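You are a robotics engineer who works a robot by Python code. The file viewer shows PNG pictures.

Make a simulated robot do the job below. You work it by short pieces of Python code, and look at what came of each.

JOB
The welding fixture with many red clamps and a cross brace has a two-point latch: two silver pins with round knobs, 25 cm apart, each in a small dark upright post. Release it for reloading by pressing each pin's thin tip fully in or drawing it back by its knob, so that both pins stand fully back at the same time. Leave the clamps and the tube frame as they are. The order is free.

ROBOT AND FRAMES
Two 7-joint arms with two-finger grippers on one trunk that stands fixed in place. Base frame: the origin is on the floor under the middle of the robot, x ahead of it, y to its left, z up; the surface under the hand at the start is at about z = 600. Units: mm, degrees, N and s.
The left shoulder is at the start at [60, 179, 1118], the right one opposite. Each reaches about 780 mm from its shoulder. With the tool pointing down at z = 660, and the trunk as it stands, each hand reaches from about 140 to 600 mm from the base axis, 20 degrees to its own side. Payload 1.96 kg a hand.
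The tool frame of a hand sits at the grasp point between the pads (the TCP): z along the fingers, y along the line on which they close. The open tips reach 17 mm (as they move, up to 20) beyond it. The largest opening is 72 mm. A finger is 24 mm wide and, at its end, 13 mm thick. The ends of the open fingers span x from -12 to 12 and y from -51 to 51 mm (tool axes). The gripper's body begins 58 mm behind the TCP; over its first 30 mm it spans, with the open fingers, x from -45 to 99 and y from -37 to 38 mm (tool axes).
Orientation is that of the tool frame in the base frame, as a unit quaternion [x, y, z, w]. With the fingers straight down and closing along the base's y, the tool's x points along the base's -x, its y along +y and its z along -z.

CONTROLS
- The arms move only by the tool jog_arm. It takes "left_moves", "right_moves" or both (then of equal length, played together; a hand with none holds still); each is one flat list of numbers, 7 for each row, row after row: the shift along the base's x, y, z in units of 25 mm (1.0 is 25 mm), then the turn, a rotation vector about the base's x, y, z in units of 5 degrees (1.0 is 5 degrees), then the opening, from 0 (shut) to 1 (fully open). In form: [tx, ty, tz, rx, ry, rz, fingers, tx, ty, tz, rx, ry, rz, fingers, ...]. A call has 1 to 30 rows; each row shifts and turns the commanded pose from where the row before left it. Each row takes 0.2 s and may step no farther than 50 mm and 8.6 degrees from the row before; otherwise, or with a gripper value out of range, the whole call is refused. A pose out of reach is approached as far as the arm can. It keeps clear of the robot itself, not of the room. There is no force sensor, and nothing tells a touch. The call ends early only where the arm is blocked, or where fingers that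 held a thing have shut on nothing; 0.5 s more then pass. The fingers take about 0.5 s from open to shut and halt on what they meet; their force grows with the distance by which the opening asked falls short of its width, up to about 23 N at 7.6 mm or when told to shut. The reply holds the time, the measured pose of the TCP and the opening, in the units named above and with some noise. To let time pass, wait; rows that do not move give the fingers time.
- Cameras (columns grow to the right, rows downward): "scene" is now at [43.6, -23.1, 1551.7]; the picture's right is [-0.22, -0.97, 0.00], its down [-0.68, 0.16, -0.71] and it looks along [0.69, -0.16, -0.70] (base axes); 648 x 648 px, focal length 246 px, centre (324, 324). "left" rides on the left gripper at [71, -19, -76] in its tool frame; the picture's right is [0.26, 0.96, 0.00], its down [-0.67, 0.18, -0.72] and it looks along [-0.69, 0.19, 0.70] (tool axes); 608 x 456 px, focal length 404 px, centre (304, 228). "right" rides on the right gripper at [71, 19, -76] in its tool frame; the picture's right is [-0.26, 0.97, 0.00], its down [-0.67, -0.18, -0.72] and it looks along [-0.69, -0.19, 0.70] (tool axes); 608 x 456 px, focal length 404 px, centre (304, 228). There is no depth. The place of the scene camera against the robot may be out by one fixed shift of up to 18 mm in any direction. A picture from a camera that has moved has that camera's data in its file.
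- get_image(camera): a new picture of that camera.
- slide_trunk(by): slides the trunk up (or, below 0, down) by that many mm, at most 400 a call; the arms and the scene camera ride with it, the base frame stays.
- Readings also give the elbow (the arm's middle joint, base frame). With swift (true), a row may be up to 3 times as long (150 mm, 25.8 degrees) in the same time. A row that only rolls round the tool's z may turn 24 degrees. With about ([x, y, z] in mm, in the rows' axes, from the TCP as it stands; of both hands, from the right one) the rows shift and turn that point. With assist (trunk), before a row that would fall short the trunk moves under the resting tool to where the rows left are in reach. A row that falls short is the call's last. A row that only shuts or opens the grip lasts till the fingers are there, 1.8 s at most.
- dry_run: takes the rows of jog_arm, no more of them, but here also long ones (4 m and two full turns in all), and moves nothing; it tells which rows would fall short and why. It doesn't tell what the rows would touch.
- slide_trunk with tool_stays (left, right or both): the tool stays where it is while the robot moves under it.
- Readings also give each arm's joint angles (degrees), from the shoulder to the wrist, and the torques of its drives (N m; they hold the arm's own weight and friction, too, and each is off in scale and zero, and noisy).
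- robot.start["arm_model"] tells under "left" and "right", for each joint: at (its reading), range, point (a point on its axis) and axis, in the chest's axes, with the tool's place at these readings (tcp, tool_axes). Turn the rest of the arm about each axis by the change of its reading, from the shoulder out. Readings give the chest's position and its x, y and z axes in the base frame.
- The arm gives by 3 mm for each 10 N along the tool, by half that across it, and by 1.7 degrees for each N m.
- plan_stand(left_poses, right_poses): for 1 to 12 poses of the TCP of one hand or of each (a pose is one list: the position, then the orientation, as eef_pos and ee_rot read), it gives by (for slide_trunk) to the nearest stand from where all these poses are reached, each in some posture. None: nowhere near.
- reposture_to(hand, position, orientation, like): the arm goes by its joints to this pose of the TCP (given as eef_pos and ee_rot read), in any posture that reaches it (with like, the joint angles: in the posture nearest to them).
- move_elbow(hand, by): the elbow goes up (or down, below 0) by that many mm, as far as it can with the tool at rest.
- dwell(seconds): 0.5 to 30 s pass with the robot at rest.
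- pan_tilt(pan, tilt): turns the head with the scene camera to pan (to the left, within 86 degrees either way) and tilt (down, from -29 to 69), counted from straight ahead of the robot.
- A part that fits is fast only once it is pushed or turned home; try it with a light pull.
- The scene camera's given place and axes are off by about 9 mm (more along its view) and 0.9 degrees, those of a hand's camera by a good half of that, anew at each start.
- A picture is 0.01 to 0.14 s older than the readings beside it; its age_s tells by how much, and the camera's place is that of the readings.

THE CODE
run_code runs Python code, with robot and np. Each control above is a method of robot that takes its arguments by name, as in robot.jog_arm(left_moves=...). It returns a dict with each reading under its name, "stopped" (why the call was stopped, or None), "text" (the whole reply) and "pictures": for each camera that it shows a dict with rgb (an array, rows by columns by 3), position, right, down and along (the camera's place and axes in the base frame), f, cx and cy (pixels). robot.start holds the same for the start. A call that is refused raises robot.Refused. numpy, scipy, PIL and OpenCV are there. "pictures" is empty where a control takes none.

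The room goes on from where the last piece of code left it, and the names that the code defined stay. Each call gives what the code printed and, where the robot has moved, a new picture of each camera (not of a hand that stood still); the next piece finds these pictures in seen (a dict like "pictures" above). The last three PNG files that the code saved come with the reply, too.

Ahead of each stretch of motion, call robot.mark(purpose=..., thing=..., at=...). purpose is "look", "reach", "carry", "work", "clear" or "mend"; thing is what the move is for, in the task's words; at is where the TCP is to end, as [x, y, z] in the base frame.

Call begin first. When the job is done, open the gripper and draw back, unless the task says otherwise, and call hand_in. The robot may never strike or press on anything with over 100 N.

Request:
begin()

```text
The code runs in /workdir/runs/start0.
time_s: 0.0
left_eef_pos: [441.4, 217.2, 1027.9]
left_ee_rot: [0.0, 1.0, -0.001, 0.0]
left_finger_gap: 72.0
left_joint angles: [5.0, 15.5, -0.9, 109.5, 0.3, 55.0, -6.1]
left_joint torques: [-0.61, -9.95, -0.25, -5.9, 0.19, -0.03, -0.05]
left_elbow: [164.3, 185.3, 1368.7]
right_eef_pos: [419.9, -204.3, 1024.6]
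right_ee_rot: [0.0, 1.0, 0.0, -0.001]
right_finger_gap: 72.0
right_joint angles: [-2.2, 11.8, -6.9, 115.5, 1.8, 52.7, -5.6]
right_joint torques: [0.32, -10.34, 0.35, -5.8, 0.11, 0.0, -0.04]
right_elbow: [146.7, -177.6, 1375.0]
trunk travel left (down, up): [-663.0, 327.0]
chest position: [2.4, -0.1, 1117.4]
chest axes: [[1.0, 0.0004, -0.0016], [-0.0004, 1.0, 0.0], [0.0016, 0.0, 1.0]]
head pan, tilt: [-12.9, 44.5]
at 0 s; pictures: scene, right, left
```

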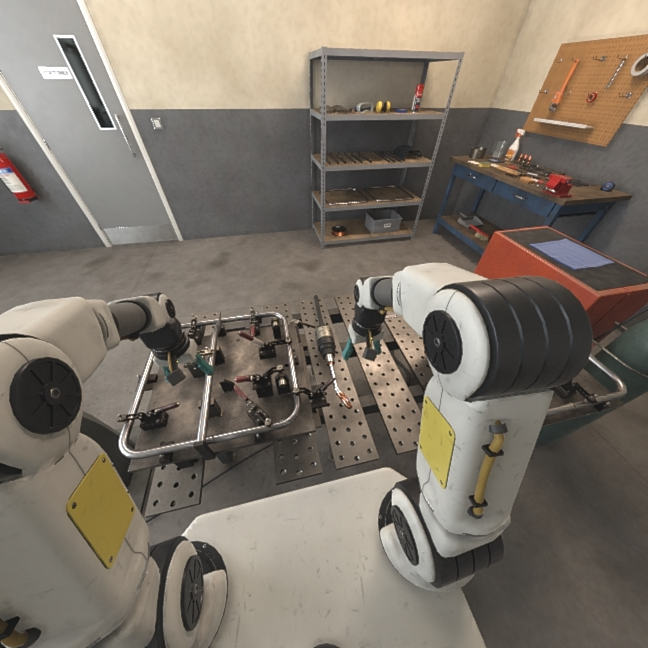

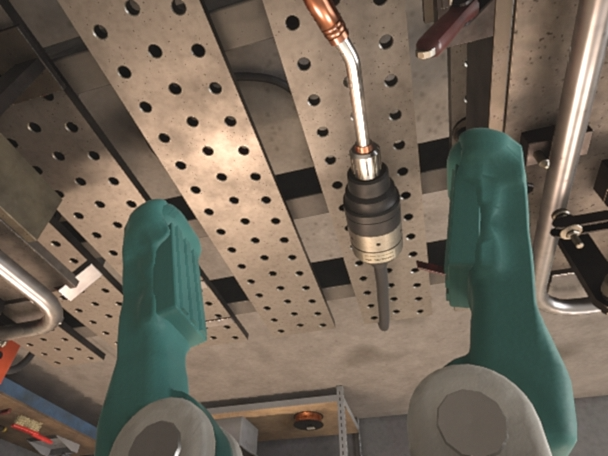

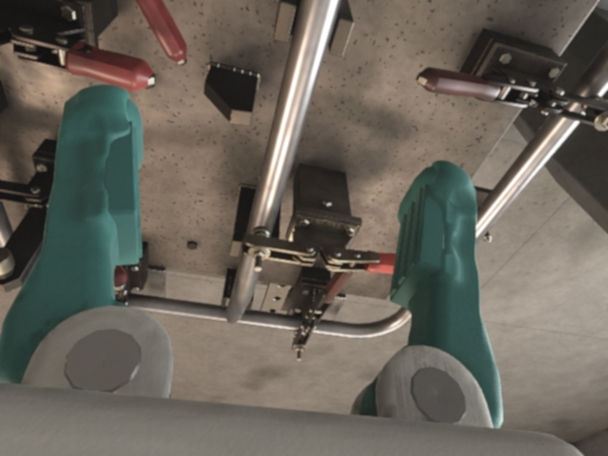

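```python
from PIL import Image
import numpy as np
s=robot.start
print(s.keys())
for k,p in s['pictures'].items():
    print(k,{a:b for a,b in p.items() if a!='rgb'})
def crop(p,box,sc,name):
    im=Image.fromarray(p['rgb'] if isinstance(p,dict) else p).crop(box)
    im=im.resize((int(im.width*sc),int(im.height*sc)),Image.BICUBIC); im.save(name)
crop(s['pictures']['scene'],(100,280,360,500),4.5,'a.png')
crop(s['pictures']['scene'],(500,300,648,460),5,'b.png')
print(s['arm_model'])
```

```text
dict_keys(['stopped', 'text', 'time_s', 'left_eef_pos', 'left_ee_rot', 'left_finger_gap', 'left_joint angles', 'left_joint torques', 'left_elbow', 'right_eef_pos', 'right_ee_rot', 'right_finger_gap', 'right_joint angles', 'right_joint torques', 'right_elbow', 'trunk travel left (down, up)', 'chest position', 'chest axes', 'head pan, tilt', 'pictures', 'arm_model'])
scene {'position': array([  43.6,  -23.1, 1551.7]), 'right': array([-2.232e-01, -9.748e-01,  4.000e-04]), 'down': array([-0.6842,  0.1563, -0.7124]), 'along': array([ 0.6943, -0.1592, -0.7018]), 'f': 246.5, 'cx': 324.0, 'cy': 324.0, 'age_s': 0.099}
right {'position': array([ 348.2, -185.5, 1099.9]), 'right': array([2.630e-01, 9.648e-01, 5.000e-04]), 'down': array([ 0.675 , -0.1843,  0.7144]), 'along': array([ 0.6894, -0.1875, -0.6997]), 'f': 404.4, 'cx': 304.0, 'cy': 228.0, 'age_s': 0.091}
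left {'position': array([ 369.7,  198.2, 1104.4]), 'right': array([-2.623e-01,  9.650e-01,  8.000e-04]), 'down': array([0.675 , 0.1828, 0.7148]), 'along': array([ 0.6897,  0.1881, -0.6993]), 'f': 404.4, 'cx': 304.0, 'cy': 228.0, 'age_s': 0.1}
{'left': {'at': [4.98, 15.46, -0.95, 109.49, 0.31, 54.97, -6.05], 'range': [[-129.0, 129.0], [-18.0, 155.0], [-147.0, 147.0], [2.0, 147.0], [-164.0, 164.0], [-115.0, 55.0], [-172.0, 172.0]], 'point': [[58.3, 178.5, -99.5], [58.2, 178.5, 0.5], [79.5, 180.4, 78.6], [162.6, 188.2, 251.6], [264.0, 198.8, 222.7], [437.7, 217.3, 101.0], [437.9, 217.3, 31.0]], 'axis': [[-0.0016, 0.0, 1.0], [-0.0868, 0.9962, -0.0001], [-0.264, -0.0231, -0.9642], [-0.1027, 0.9947, 0.0043], [-0.816, -0.0867, 0.5716], [-0.1057, 0.9944, -0.0001], [-0.003, -0.0002, 1.0]], 'slides': [False, False, False, False, False, False, False], 'tcp': [438.3, 217.3, -87.0], 'tool_axes': [[-1.0, -0.0003, -0.003], [-0.0003, 1.0, 0.0002], [0.003, 0.0002, -1.0]]}, 'right': {'at': [-2.21, 11.8, -6.89, 115.53, 1.77, 52.73, -5.63], 'range': [[-129.0, 129.0], [-18.0, 155.0], [-147.0, 147.0], [2.0, 147.0], [-164.0, 164.0], [-115.0, 55.0], [-172.0, 172.0]], 'point': [[58.3, -178.6, -99.5], [58.2, -178.6, 0.5], [74.6, -178.0, 79.8], [146.6, -179.3, 257.8], [247.0, -188.1, 224.9], [415.9, -204.6, 96.4], [416.0, -204.6, 26.4]], 'axis': [[0.0016, 0.0, -1.0], [-0.0386, 0.9993, 0.0], [0.2028, 0.0079, 0.9792], [0.0791, 0.9966, -0.0244], [0.7934, -0.0777, -0.6037], [0.0977, 0.9952, 0.0003], [0.0023, 0.0, -1.0]], 'slides': [False, False, False, False, False, False, False], 'tcp': [416.3, -204.6, -91.6], 'tool_axes': [[-1.0, -0.0003, -0.0023], [-0.0003, 1.0, 0.0], [0.0023, 0.0, -1.0]]}}
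at 0 s; pictures: a.png, b.png
```

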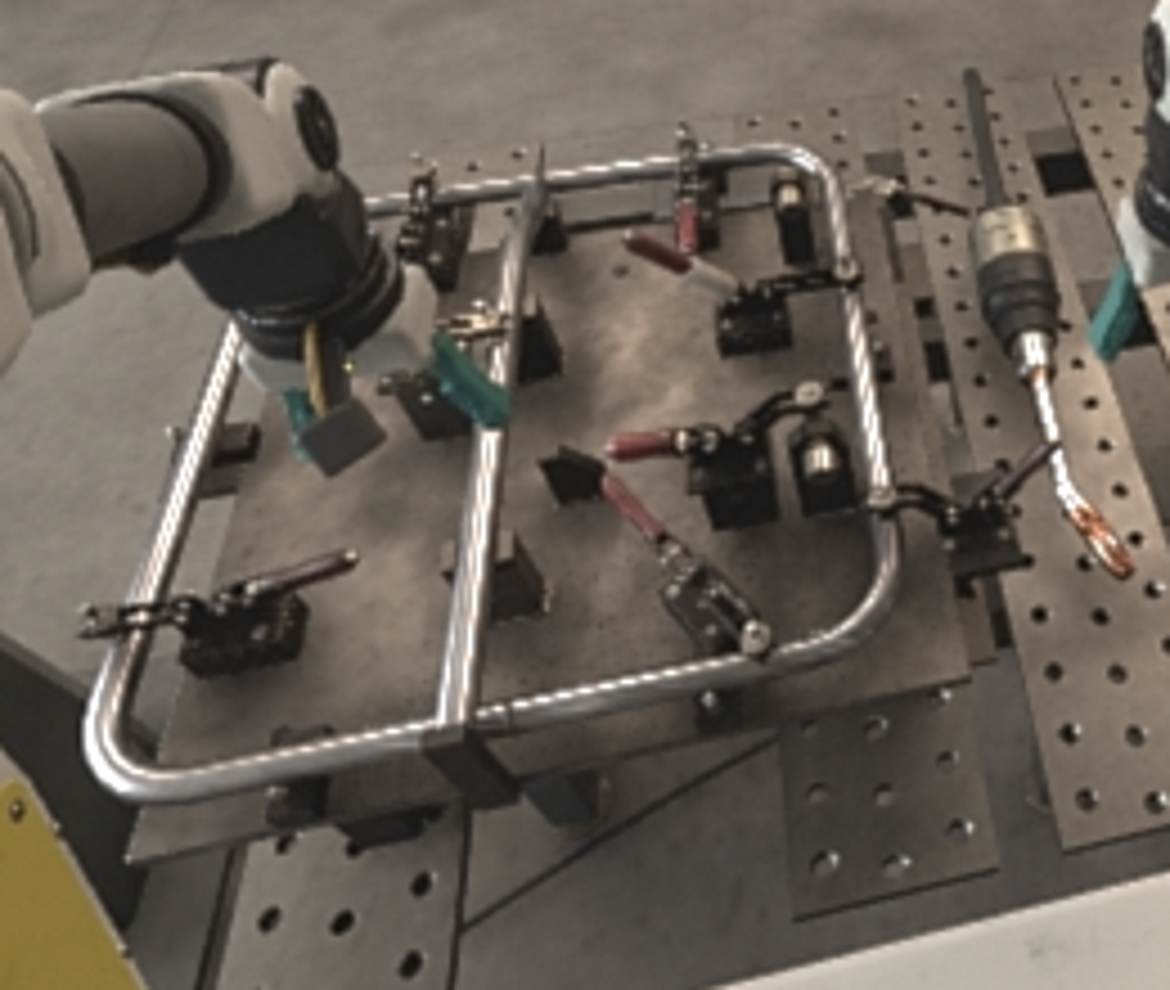

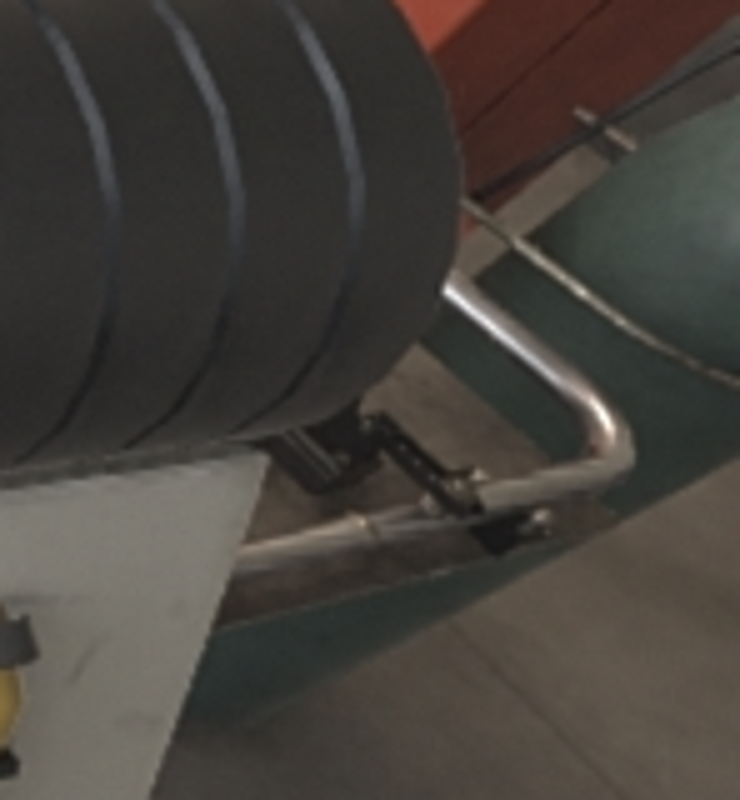

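```python
def avg(cam,n=6):
    ps=[robot.get_image(camera=cam)['pictures'][cam] for i in range(n)]
    p=dict(ps[-1]); p['rgb']=np.mean([q['rgb'].astype(float) for q in ps],0).round().astype(np.uint8)
    for k in ['position','right','down','along']: p[k]=np.mean([q[k] for q in ps],0)
    return p
S0=avg('scene');L0=avg('left');R0=avg('right')
def gam(a,g=0.7): return (255*(a/255.)**g).astype(np.uint8)
def crop(p,box,sc,name,g=0.75):
    im=Image.fromarray(gam(p['rgb'] if isinstance(p,dict) else p,g)).crop(box)
    im=im.resize((int(im.width*sc),int(im.height*sc)),Image.BICUBIC); im.save(name)
crop(S0,(240,300,340,420),9,'a.png')
crop(L0,(0,0,304,340),3,'b.png')
crop(R0,(400,0,608,340),3,'c.png')
def ray(p,u,v):
    d=np.array(p['along'])+np.array(p['right'])*(u-p['cx'])/p['f']+np.array(p['down'])*(v-p['cy'])/p['f']
    return np.array(p['position']),d/np.linalg.norm(d)
def onz(p,u,v,z):
    o,d=ray(p,u,v); return o+d*(z-o[2])/d[2]
def proj(p,X):
    d=np.array(X,float)-p['position']; z=d@p['along']
    return np.array([p['cx']+p['f']*(d@p['right'])/z,p['cy']+p['f']*(d@p['down'])/z])
def tri(obs):
    A=np.zeros((3,3));b=np.zeros(3)
    for p,u,v in obs:
        o,d=ray(p,u,v);M=np.eye(3)-np.outer(d,d);A+=M;b+=M@o
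    X=np.linalg.solve(A,b)
    return X,[np.round(proj(p,X)-[u,v],1) for p,u,v in obs]
for z in (600,650,700,750,800):
    a=onz(S0,275.5,322.5,z);b=onz(S0,282,382,z);print(z,a,b,np.linalg.norm(a-b))
```

```text
600 [1056.47172003   20.07546322  600.        ] [668.96075623  24.69687155 600.        ] 387.5385199949932
650 [1003.25790685   17.80712954  650.        ] [636.10582525  22.18574033 650.        ] 367.17819005935195
700 [950.04409368  15.53879586 700.        ] [603.25089428  19.67460912 700.        ] 346.817860123711
750 [896.8302805   13.27046218 750.        ] [570.3959633  17.1634779 750.       ] 326.4575301880697
800 [843.61646732  11.00212851 800.        ] [537.54103232  14.65234669 800.        ] 306.09720025242876
at 0 s; pictures: a.png, b.png, c.png
```

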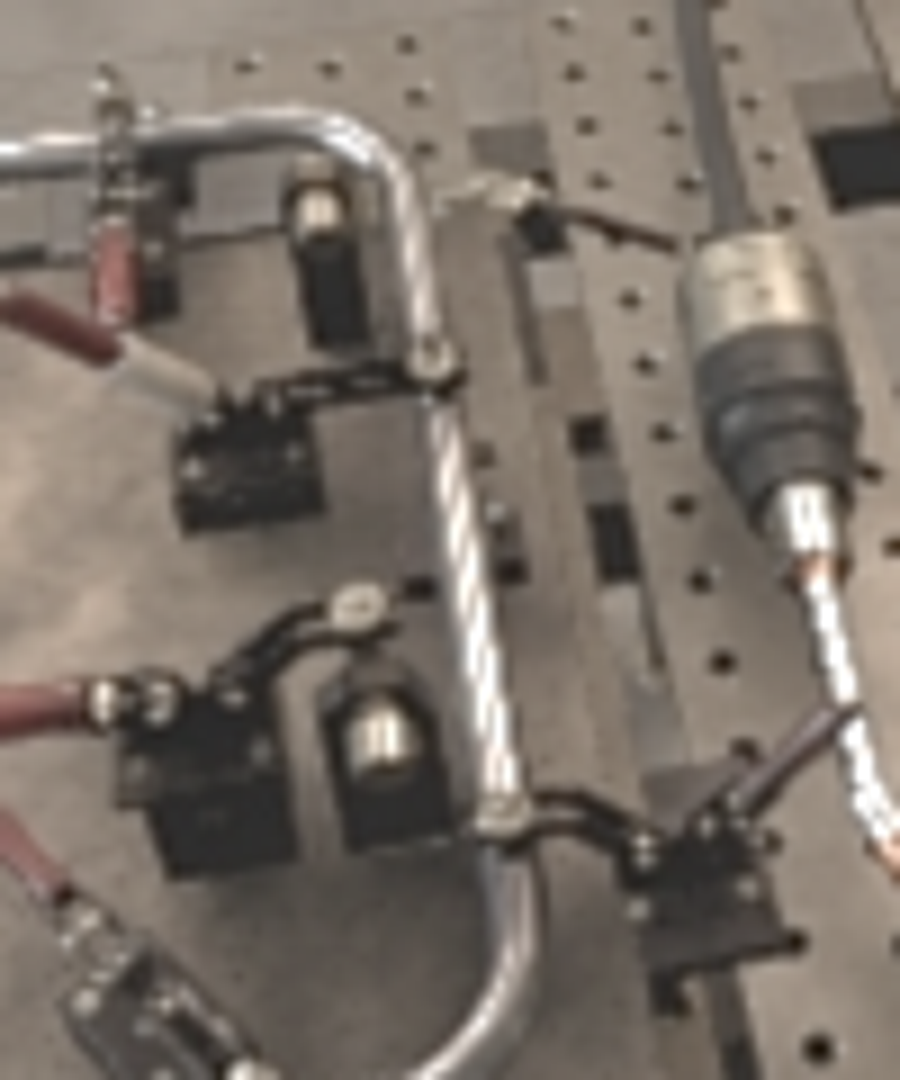

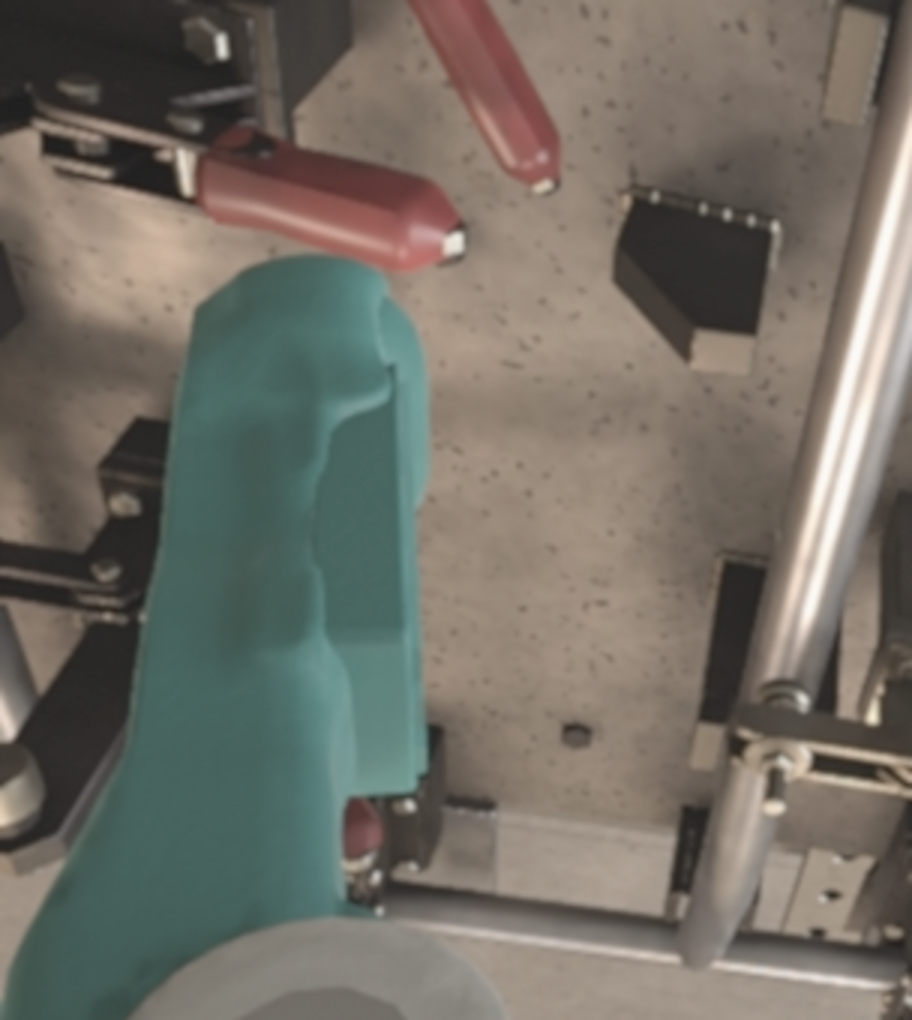

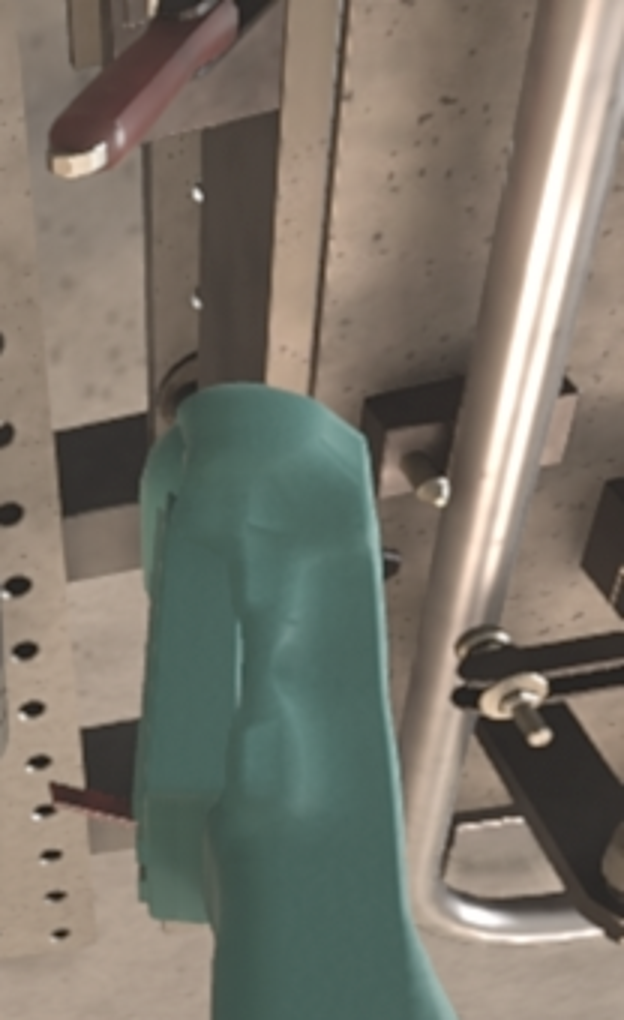

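```python
print('far knob',tri([(S0,275.5,323.5),(L0,0,263)]))
print('far knob',tri([(S0,275.5,323.5),(R0,616,285)]))
print('bolt',tri([(S0,288,339),(R0,400+540/3,738/3)]))
print('red handle tip',tri([(S0,100+610/4.5,280+450/4.5),(L0,152,81)]))
print('red handle tip2',tri([(S0,100+603/4.5,280+480/4.5),(L0,181,62)]))
print('dark handle tip R',tri([(S0,240+857/9,300+708/9),(R0,425,55)]))
print('torch tip',tri([(S0,240+813/9,300+560/9),(R0,363,150)]))
print('dot on plate',tri([(S0,100+620/4.5,280+271/4.5),(L0,192,245)]))
for z in (850,880,900,920,940,960):
    a=onz(S0,275.5,323.5,z);b=onz(S0,282,382,z);print(z,a,b,np.linalg.norm(a-b))
```

```text
far knob (array([742.17800363,   2.97475984, 870.21964567]), [array([1.8, 3.5]), array([ 2.5, 15.9])])
far knob (array([738.0274285,  13.5538827, 877.3701327]), [array([-1.1,  3.4]), array([-4.4, 13.5])])
bolt (array([662.01135922, -27.71143884, 872.44785836]), [array([-0.4,  1.3]), array([-1.7,  5.7])])
red handle tip (array([490.72265233, 145.72372083, 910.67579327]), [array([-0.5,  3.5]), array([-7.7, 18.6])])
red handle tip2 (array([484.66004365, 155.74964303, 890.46854975]), [array([-0.7,  2.9]), array([-7.5, 13.9])])
dark handle tip R (array([ 442.0310684 , -150.25671986,  905.9640772 ]), [array([0.2, 0.4]), array([1.3, 2.5])])
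torch tip (array([ 646.81727146, -190.83240395,  695.99830372]), [array([0.4, 2. ]), array([1.5, 6.9])])
dot on plate (array([776.17630322, 167.50183801, 778.04395544]), [array([1.8, 3. ]), array([ 2.2, 11.5])])
850 [784.54059273   9.23766878 850.        ] [504.68610134  12.14121547 850.        ] 279.8695534229339
880 [752.86292737   7.85512629 880.        ] [484.97314276  10.63453674 880.        ] 267.9042026994224
900 [731.7444838   6.9334313 900.       ] [471.83117037   9.63008426 900.        ] 259.92730221708143
920 [710.62604023   6.01173631 920.        ] [458.68919797   8.62563177 920.        ] 251.95040173474044
940 [689.50759666   5.09004132 940.        ] [445.54722558   7.62117929 940.        ] 243.97350125239944
960 [668.38915308   4.16834633 960.        ] [432.40525319   6.6167268  960.        ] 235.99660077005842
at 0 s; pictures: none, as the robot has not moved
```

```python
from scipy.spatial.transform import Rotation as Ro, Slerp
RD=Ro.from_matrix(np.diag([-1.,1,-1]))
def ori(lean,pitch,yaw=0): return Ro.from_euler('z',yaw,degrees=True)*Ro.from_euler('x',lean,degrees=True)*Ro.from_euler('y',-pitch,degrees=True)*RD
cmd={h:dict(p=np.array(s[h+'_eef_pos'],float),R=Ro.from_quat(s[h+'_ee_rot']),g=1.0) for h in('left','right')}
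def rows(c,p,R,g,n,ease=True):
    p=np.array(p,float); t=np.linspace(0,1,n+1)
    if ease: t=0.5*t+0.5*(3*t**2-2*t**3)
    rv=(R*c['R'].inv()).as_rotvec(degrees=True); out=[]
    for i in range(n):
        dt=t[i+1]-t[i]
        out+=list((p-c['p'])*dt/25)+list(rv*dt/5)+[c['g']+(g-c['g'])*t[i+1]]
    return [float(x) for x in out]
def go(n,dry=False,ease=True,**T):
    kw={h+'_moves':rows(cmd[h],*T[h],n,ease) for h in T}
    if dry: r=robot.dry_run(**kw); print(r['text']); return r
    r=robot.jog_arm(**kw)
    for h in T: cmd[h]=dict(p=np.array(T[h][0],float),R=T[h][1],g=T[h][2])
    print(r['text']); return r
go(10,dry=True,left=([585,90,1010],ori(-20,33),1),right=([410,-45,1000],ori(25,10),1))
go(14,dry=True,left=([715,10,900],ori(-20,37),1),right=([465,10,900],ori(25,10),1))
go(14,dry=True,left=([740,10,880],ori(-20,42),1),right=([490,10,880],ori(25,5),1))
```

```text
every row is in reach
every row is in reach
every row is in reach
at 0 s; pictures: scene
```

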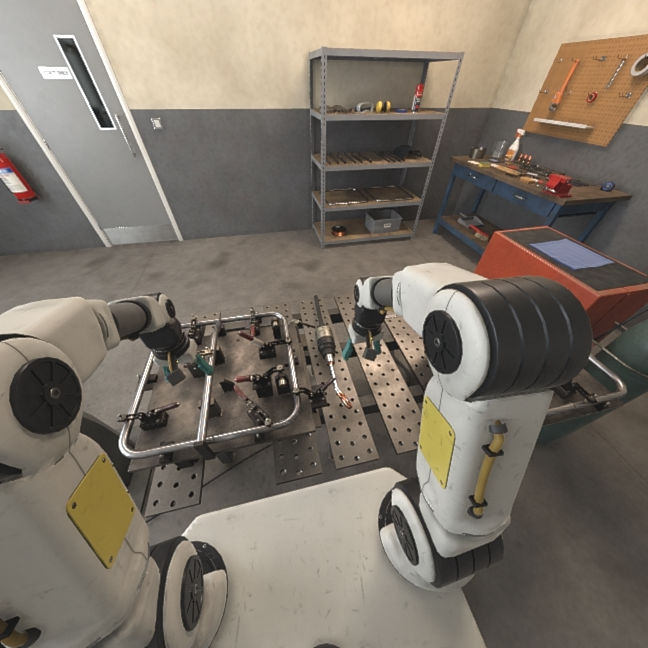

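```python
robot.mark(purpose="reach",thing="knobs of the two latch pins",at=[410,-45,1005])
r=go(11,left=([585,90,1015],ori(-20,33),1),right=([410,-45,1005],ori(25,10),1))
S1=avg('scene');L1=avg('left');R1=avg('right')
crop(L1,(0,0,608,456),2,'a.png');crop(R1,(0,0,608,456),2,'b.png')
```

```text
time_s: 3.5
left_eef_pos: [583.7, 89.8, 1016.8]
left_ee_rot: [-0.05, 0.944, -0.165, 0.279]
left_finger_gap: 72.0
left_joint angles: [7.7, 29.1, 15.2, 101.3, 25.7, 16.9, -13.0]
left_joint torques: [-1.01, -12.69, 0.35, -6.44, 0.33, -0.46, 0.0]
left_elbow: [220.3, 192.3, 1335.7]
right_eef_pos: [409.6, -44.8, 1006.1]
right_ee_rot: [0.018, 0.973, 0.216, 0.085]
right_finger_gap: 72.0
right_joint angles: [-3.9, 9.6, 6.4, 127.0, 39.4, 34.8, -18.9]
right_joint torques: [0.31, -9.18, 0.7, -5.58, 0.42, 0.0, -0.01]
right_elbow: [143.2, -172.3, 1378.6]
left joints allow a turn about the tool's z of: [230.0, -210.0]
right joints allow a turn about the tool's z of: [190.0, -160.0]
trunk travel left (down, up): [-663.0, 327.0]
chest position: [2.5, 0.0, 1117.4]
chest axes: [[1.0, 0.0, -0.0017], [0.0, 1.0, -0.0001], [0.0017, 0.0001, 1.0]]
head pan, tilt: [-12.9, 44.5]
at 3 s; pictures: scene, right, left, a.png, b.png
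```

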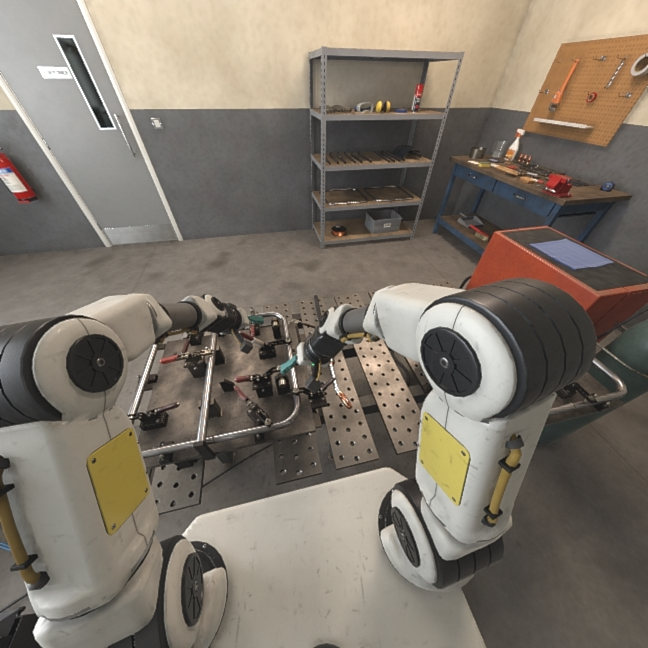

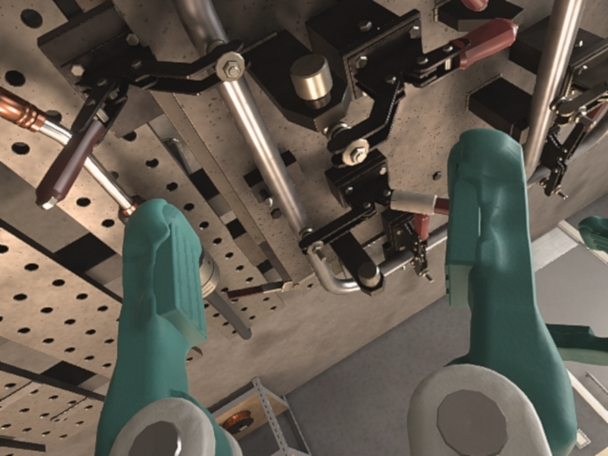

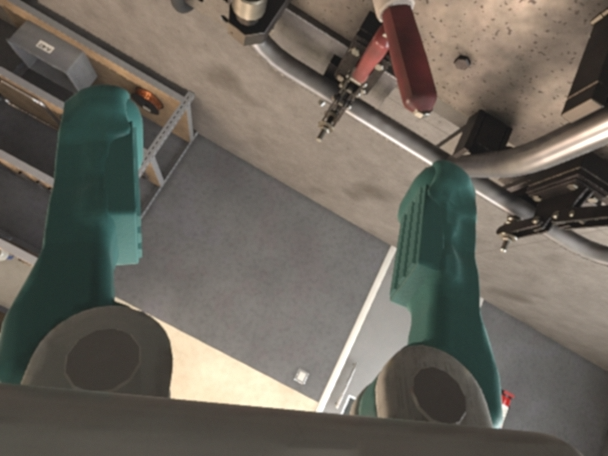

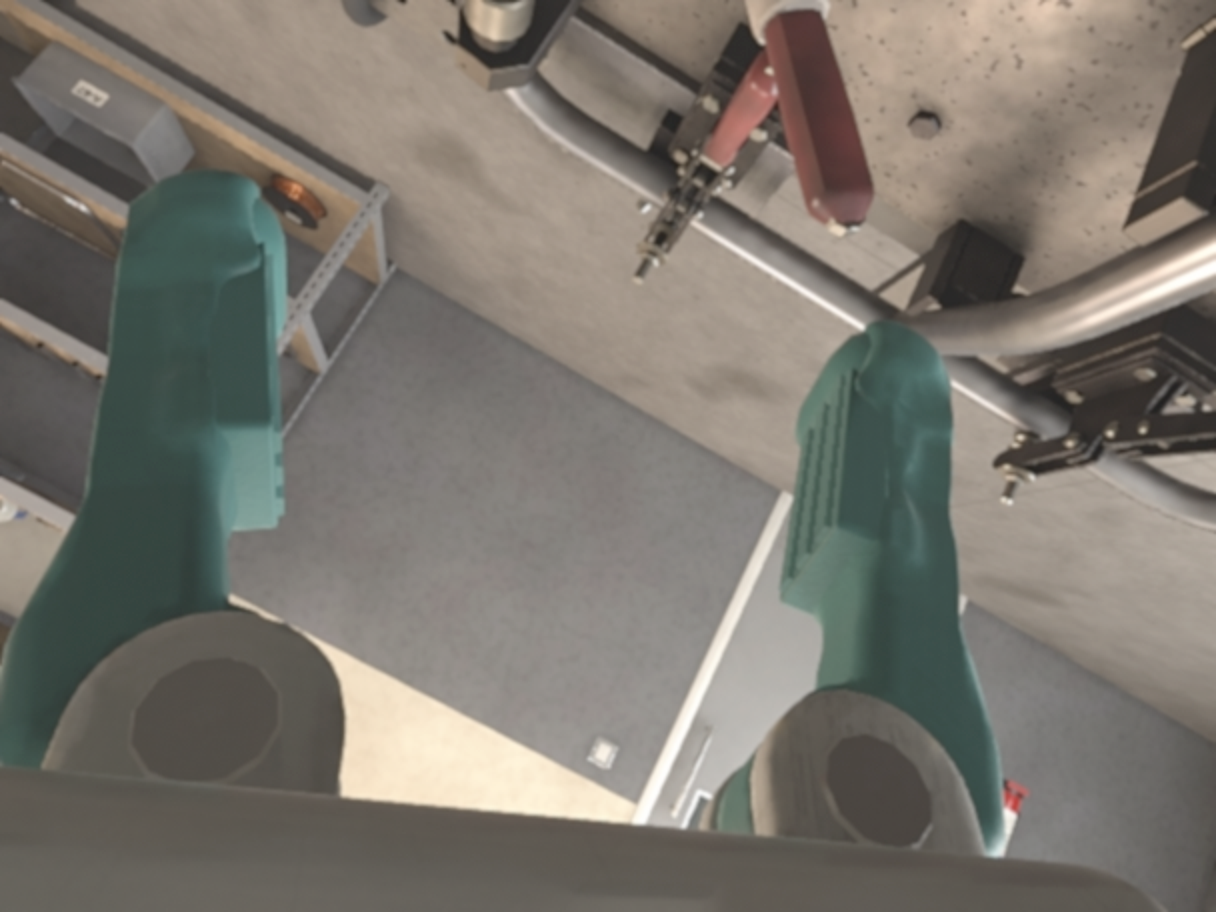

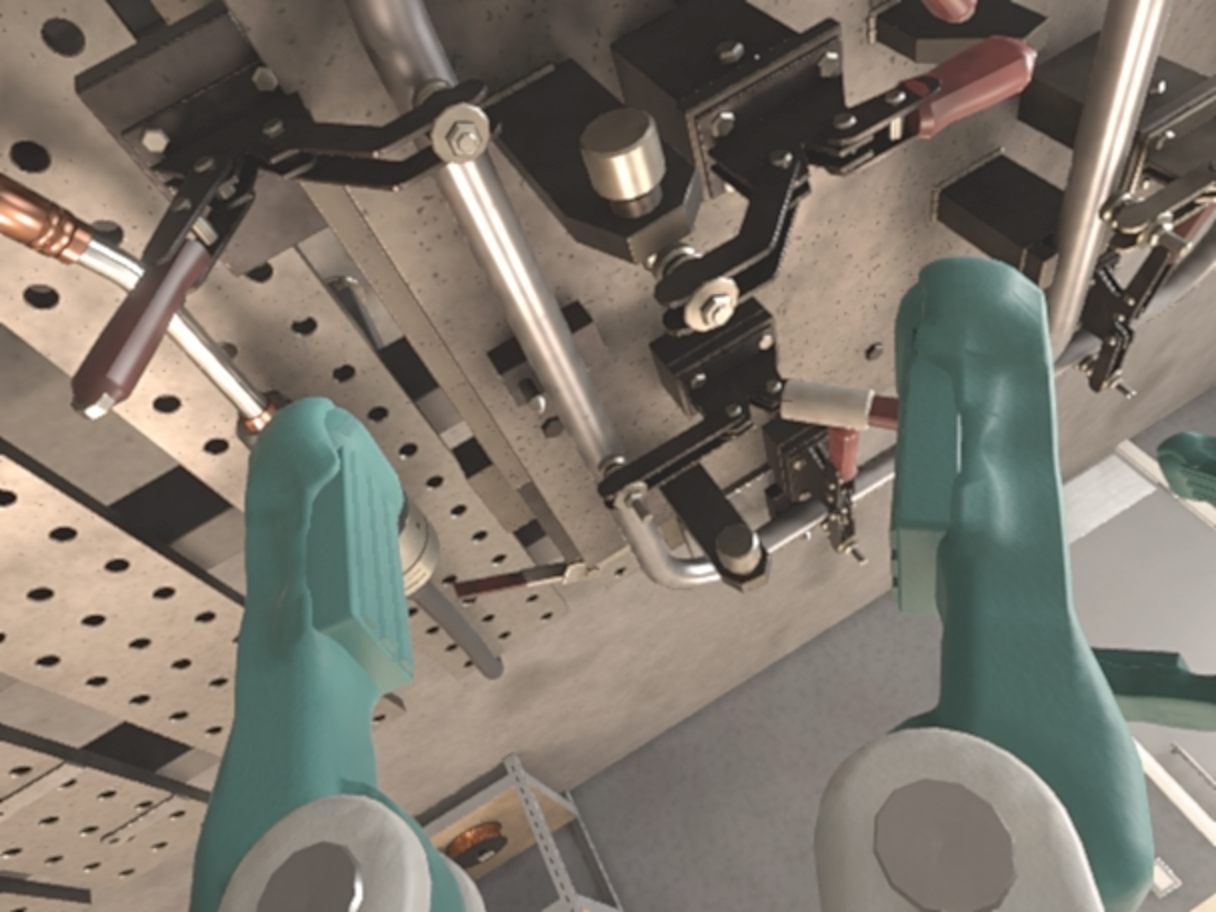

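```python
crop(R1,(260,30,380,170),8,'a.png',0.6);crop(R1,(320,230,400,310),12,'b.png',0.6);crop(L1,(210,0,300,60),12,'c.png',0.6)
for p in (L1,R1): print({a:b for a,b in p.items() if a!='rgb'})
```

```text
{'position': array([ 483.8,   79.3, 1048.3]), 'right': array([-0.223 ,  0.8577, -0.4634]), 'down': array([0.1758, 0.5029, 0.8463]), 'along': array([ 0.9588,  0.1073, -0.2629]), 'f': 404.4, 'cx': 304.0, 'cy': 228.0, 'age_s': 0.109}
{'position': array([ 324.8,  -53.7, 1071.2]), 'right': array([0.2563, 0.8566, 0.4478]), 'down': array([ 0.5412, -0.5111,  0.6677]), 'along': array([ 0.8009,  0.0712, -0.5946]), 'f': 404.4, 'cx': 304.0, 'cy': 228.0, 'age_s': 0.101}
at 3 s; pictures: a.png, b.png, c.png
```

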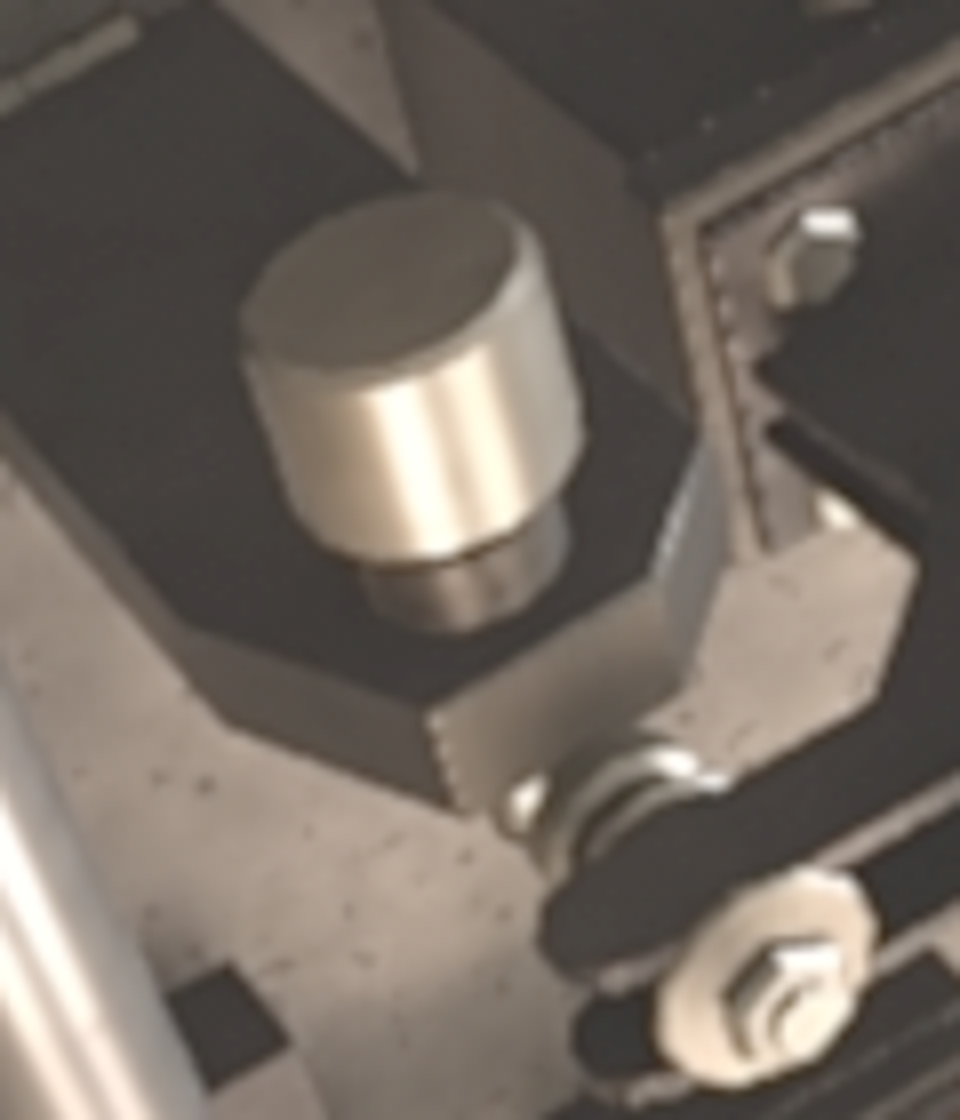

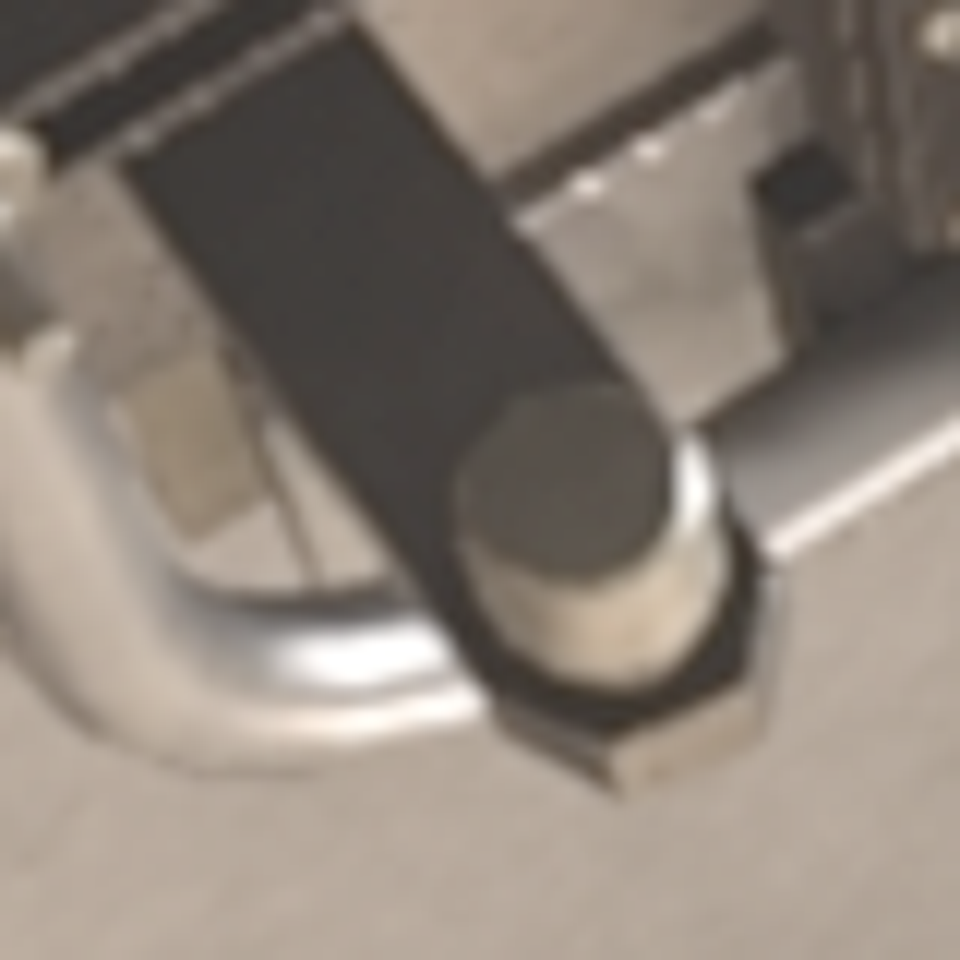

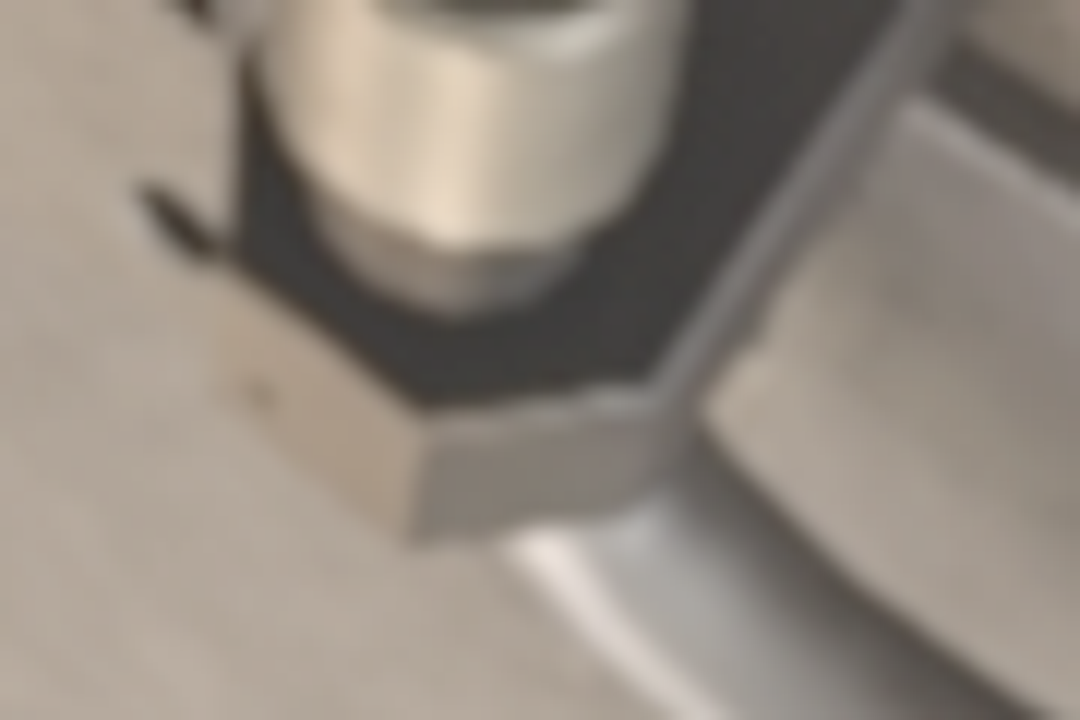

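```python
crop(R1,(280,140,608,320),4,'a.png',0.7);crop(L0,(100,130,428,370),4,'b.png',0.7);crop(L1,(290,0,608,270),4,'c.png',0.7)
```

```text
at 3 s; pictures: a.png, b.png, c.png
```

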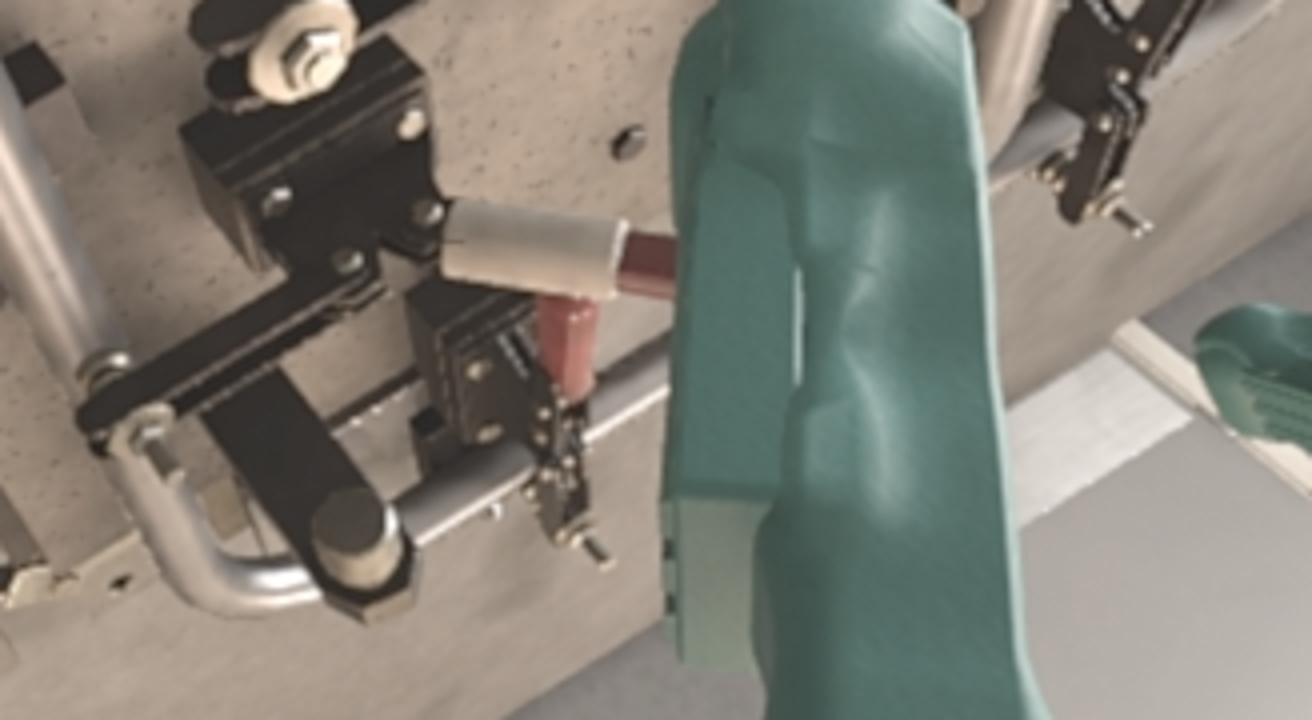

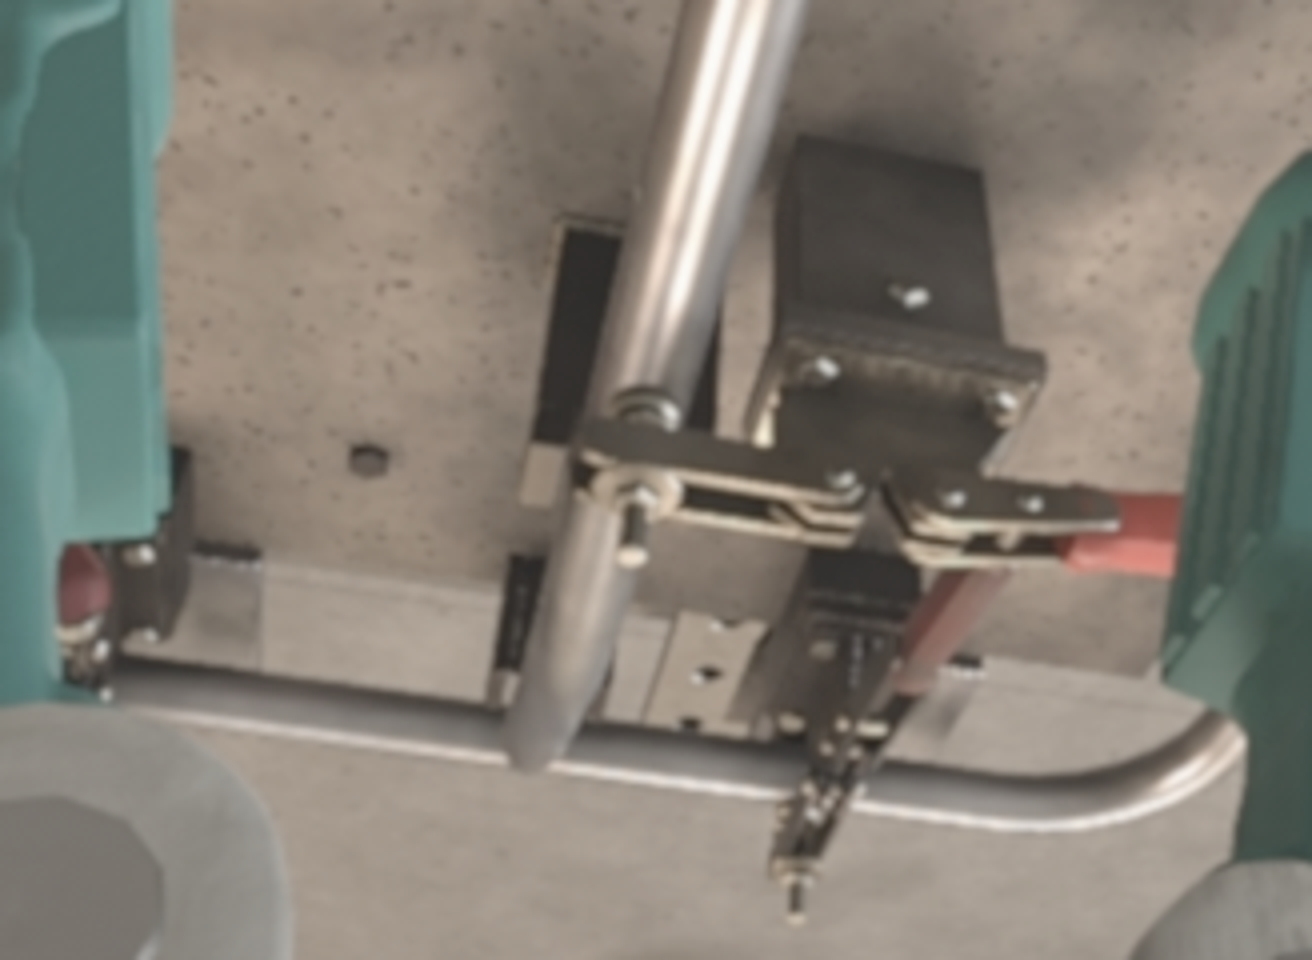

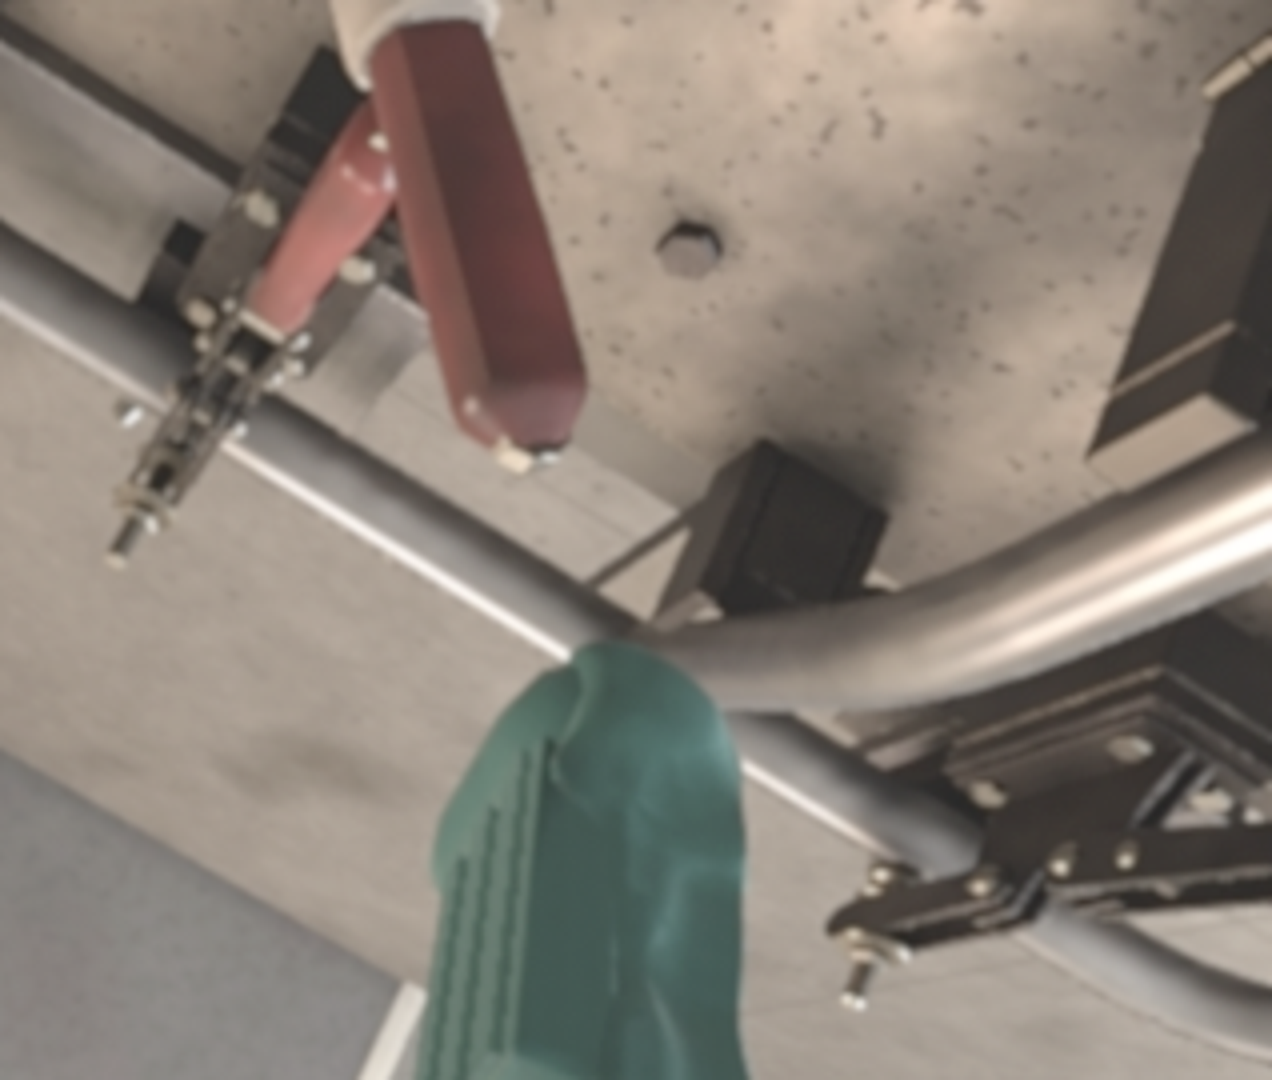

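```python
crop(R1,(0,0,320,300),4,'a.png',0.7);crop(R0,(288,0,608,340),4,'b.png',0.7);crop(R1,(0,220,320,456),4,'c.png',0.7)
```

```text
at 3 s; pictures: a.png, b.png, c.png
```

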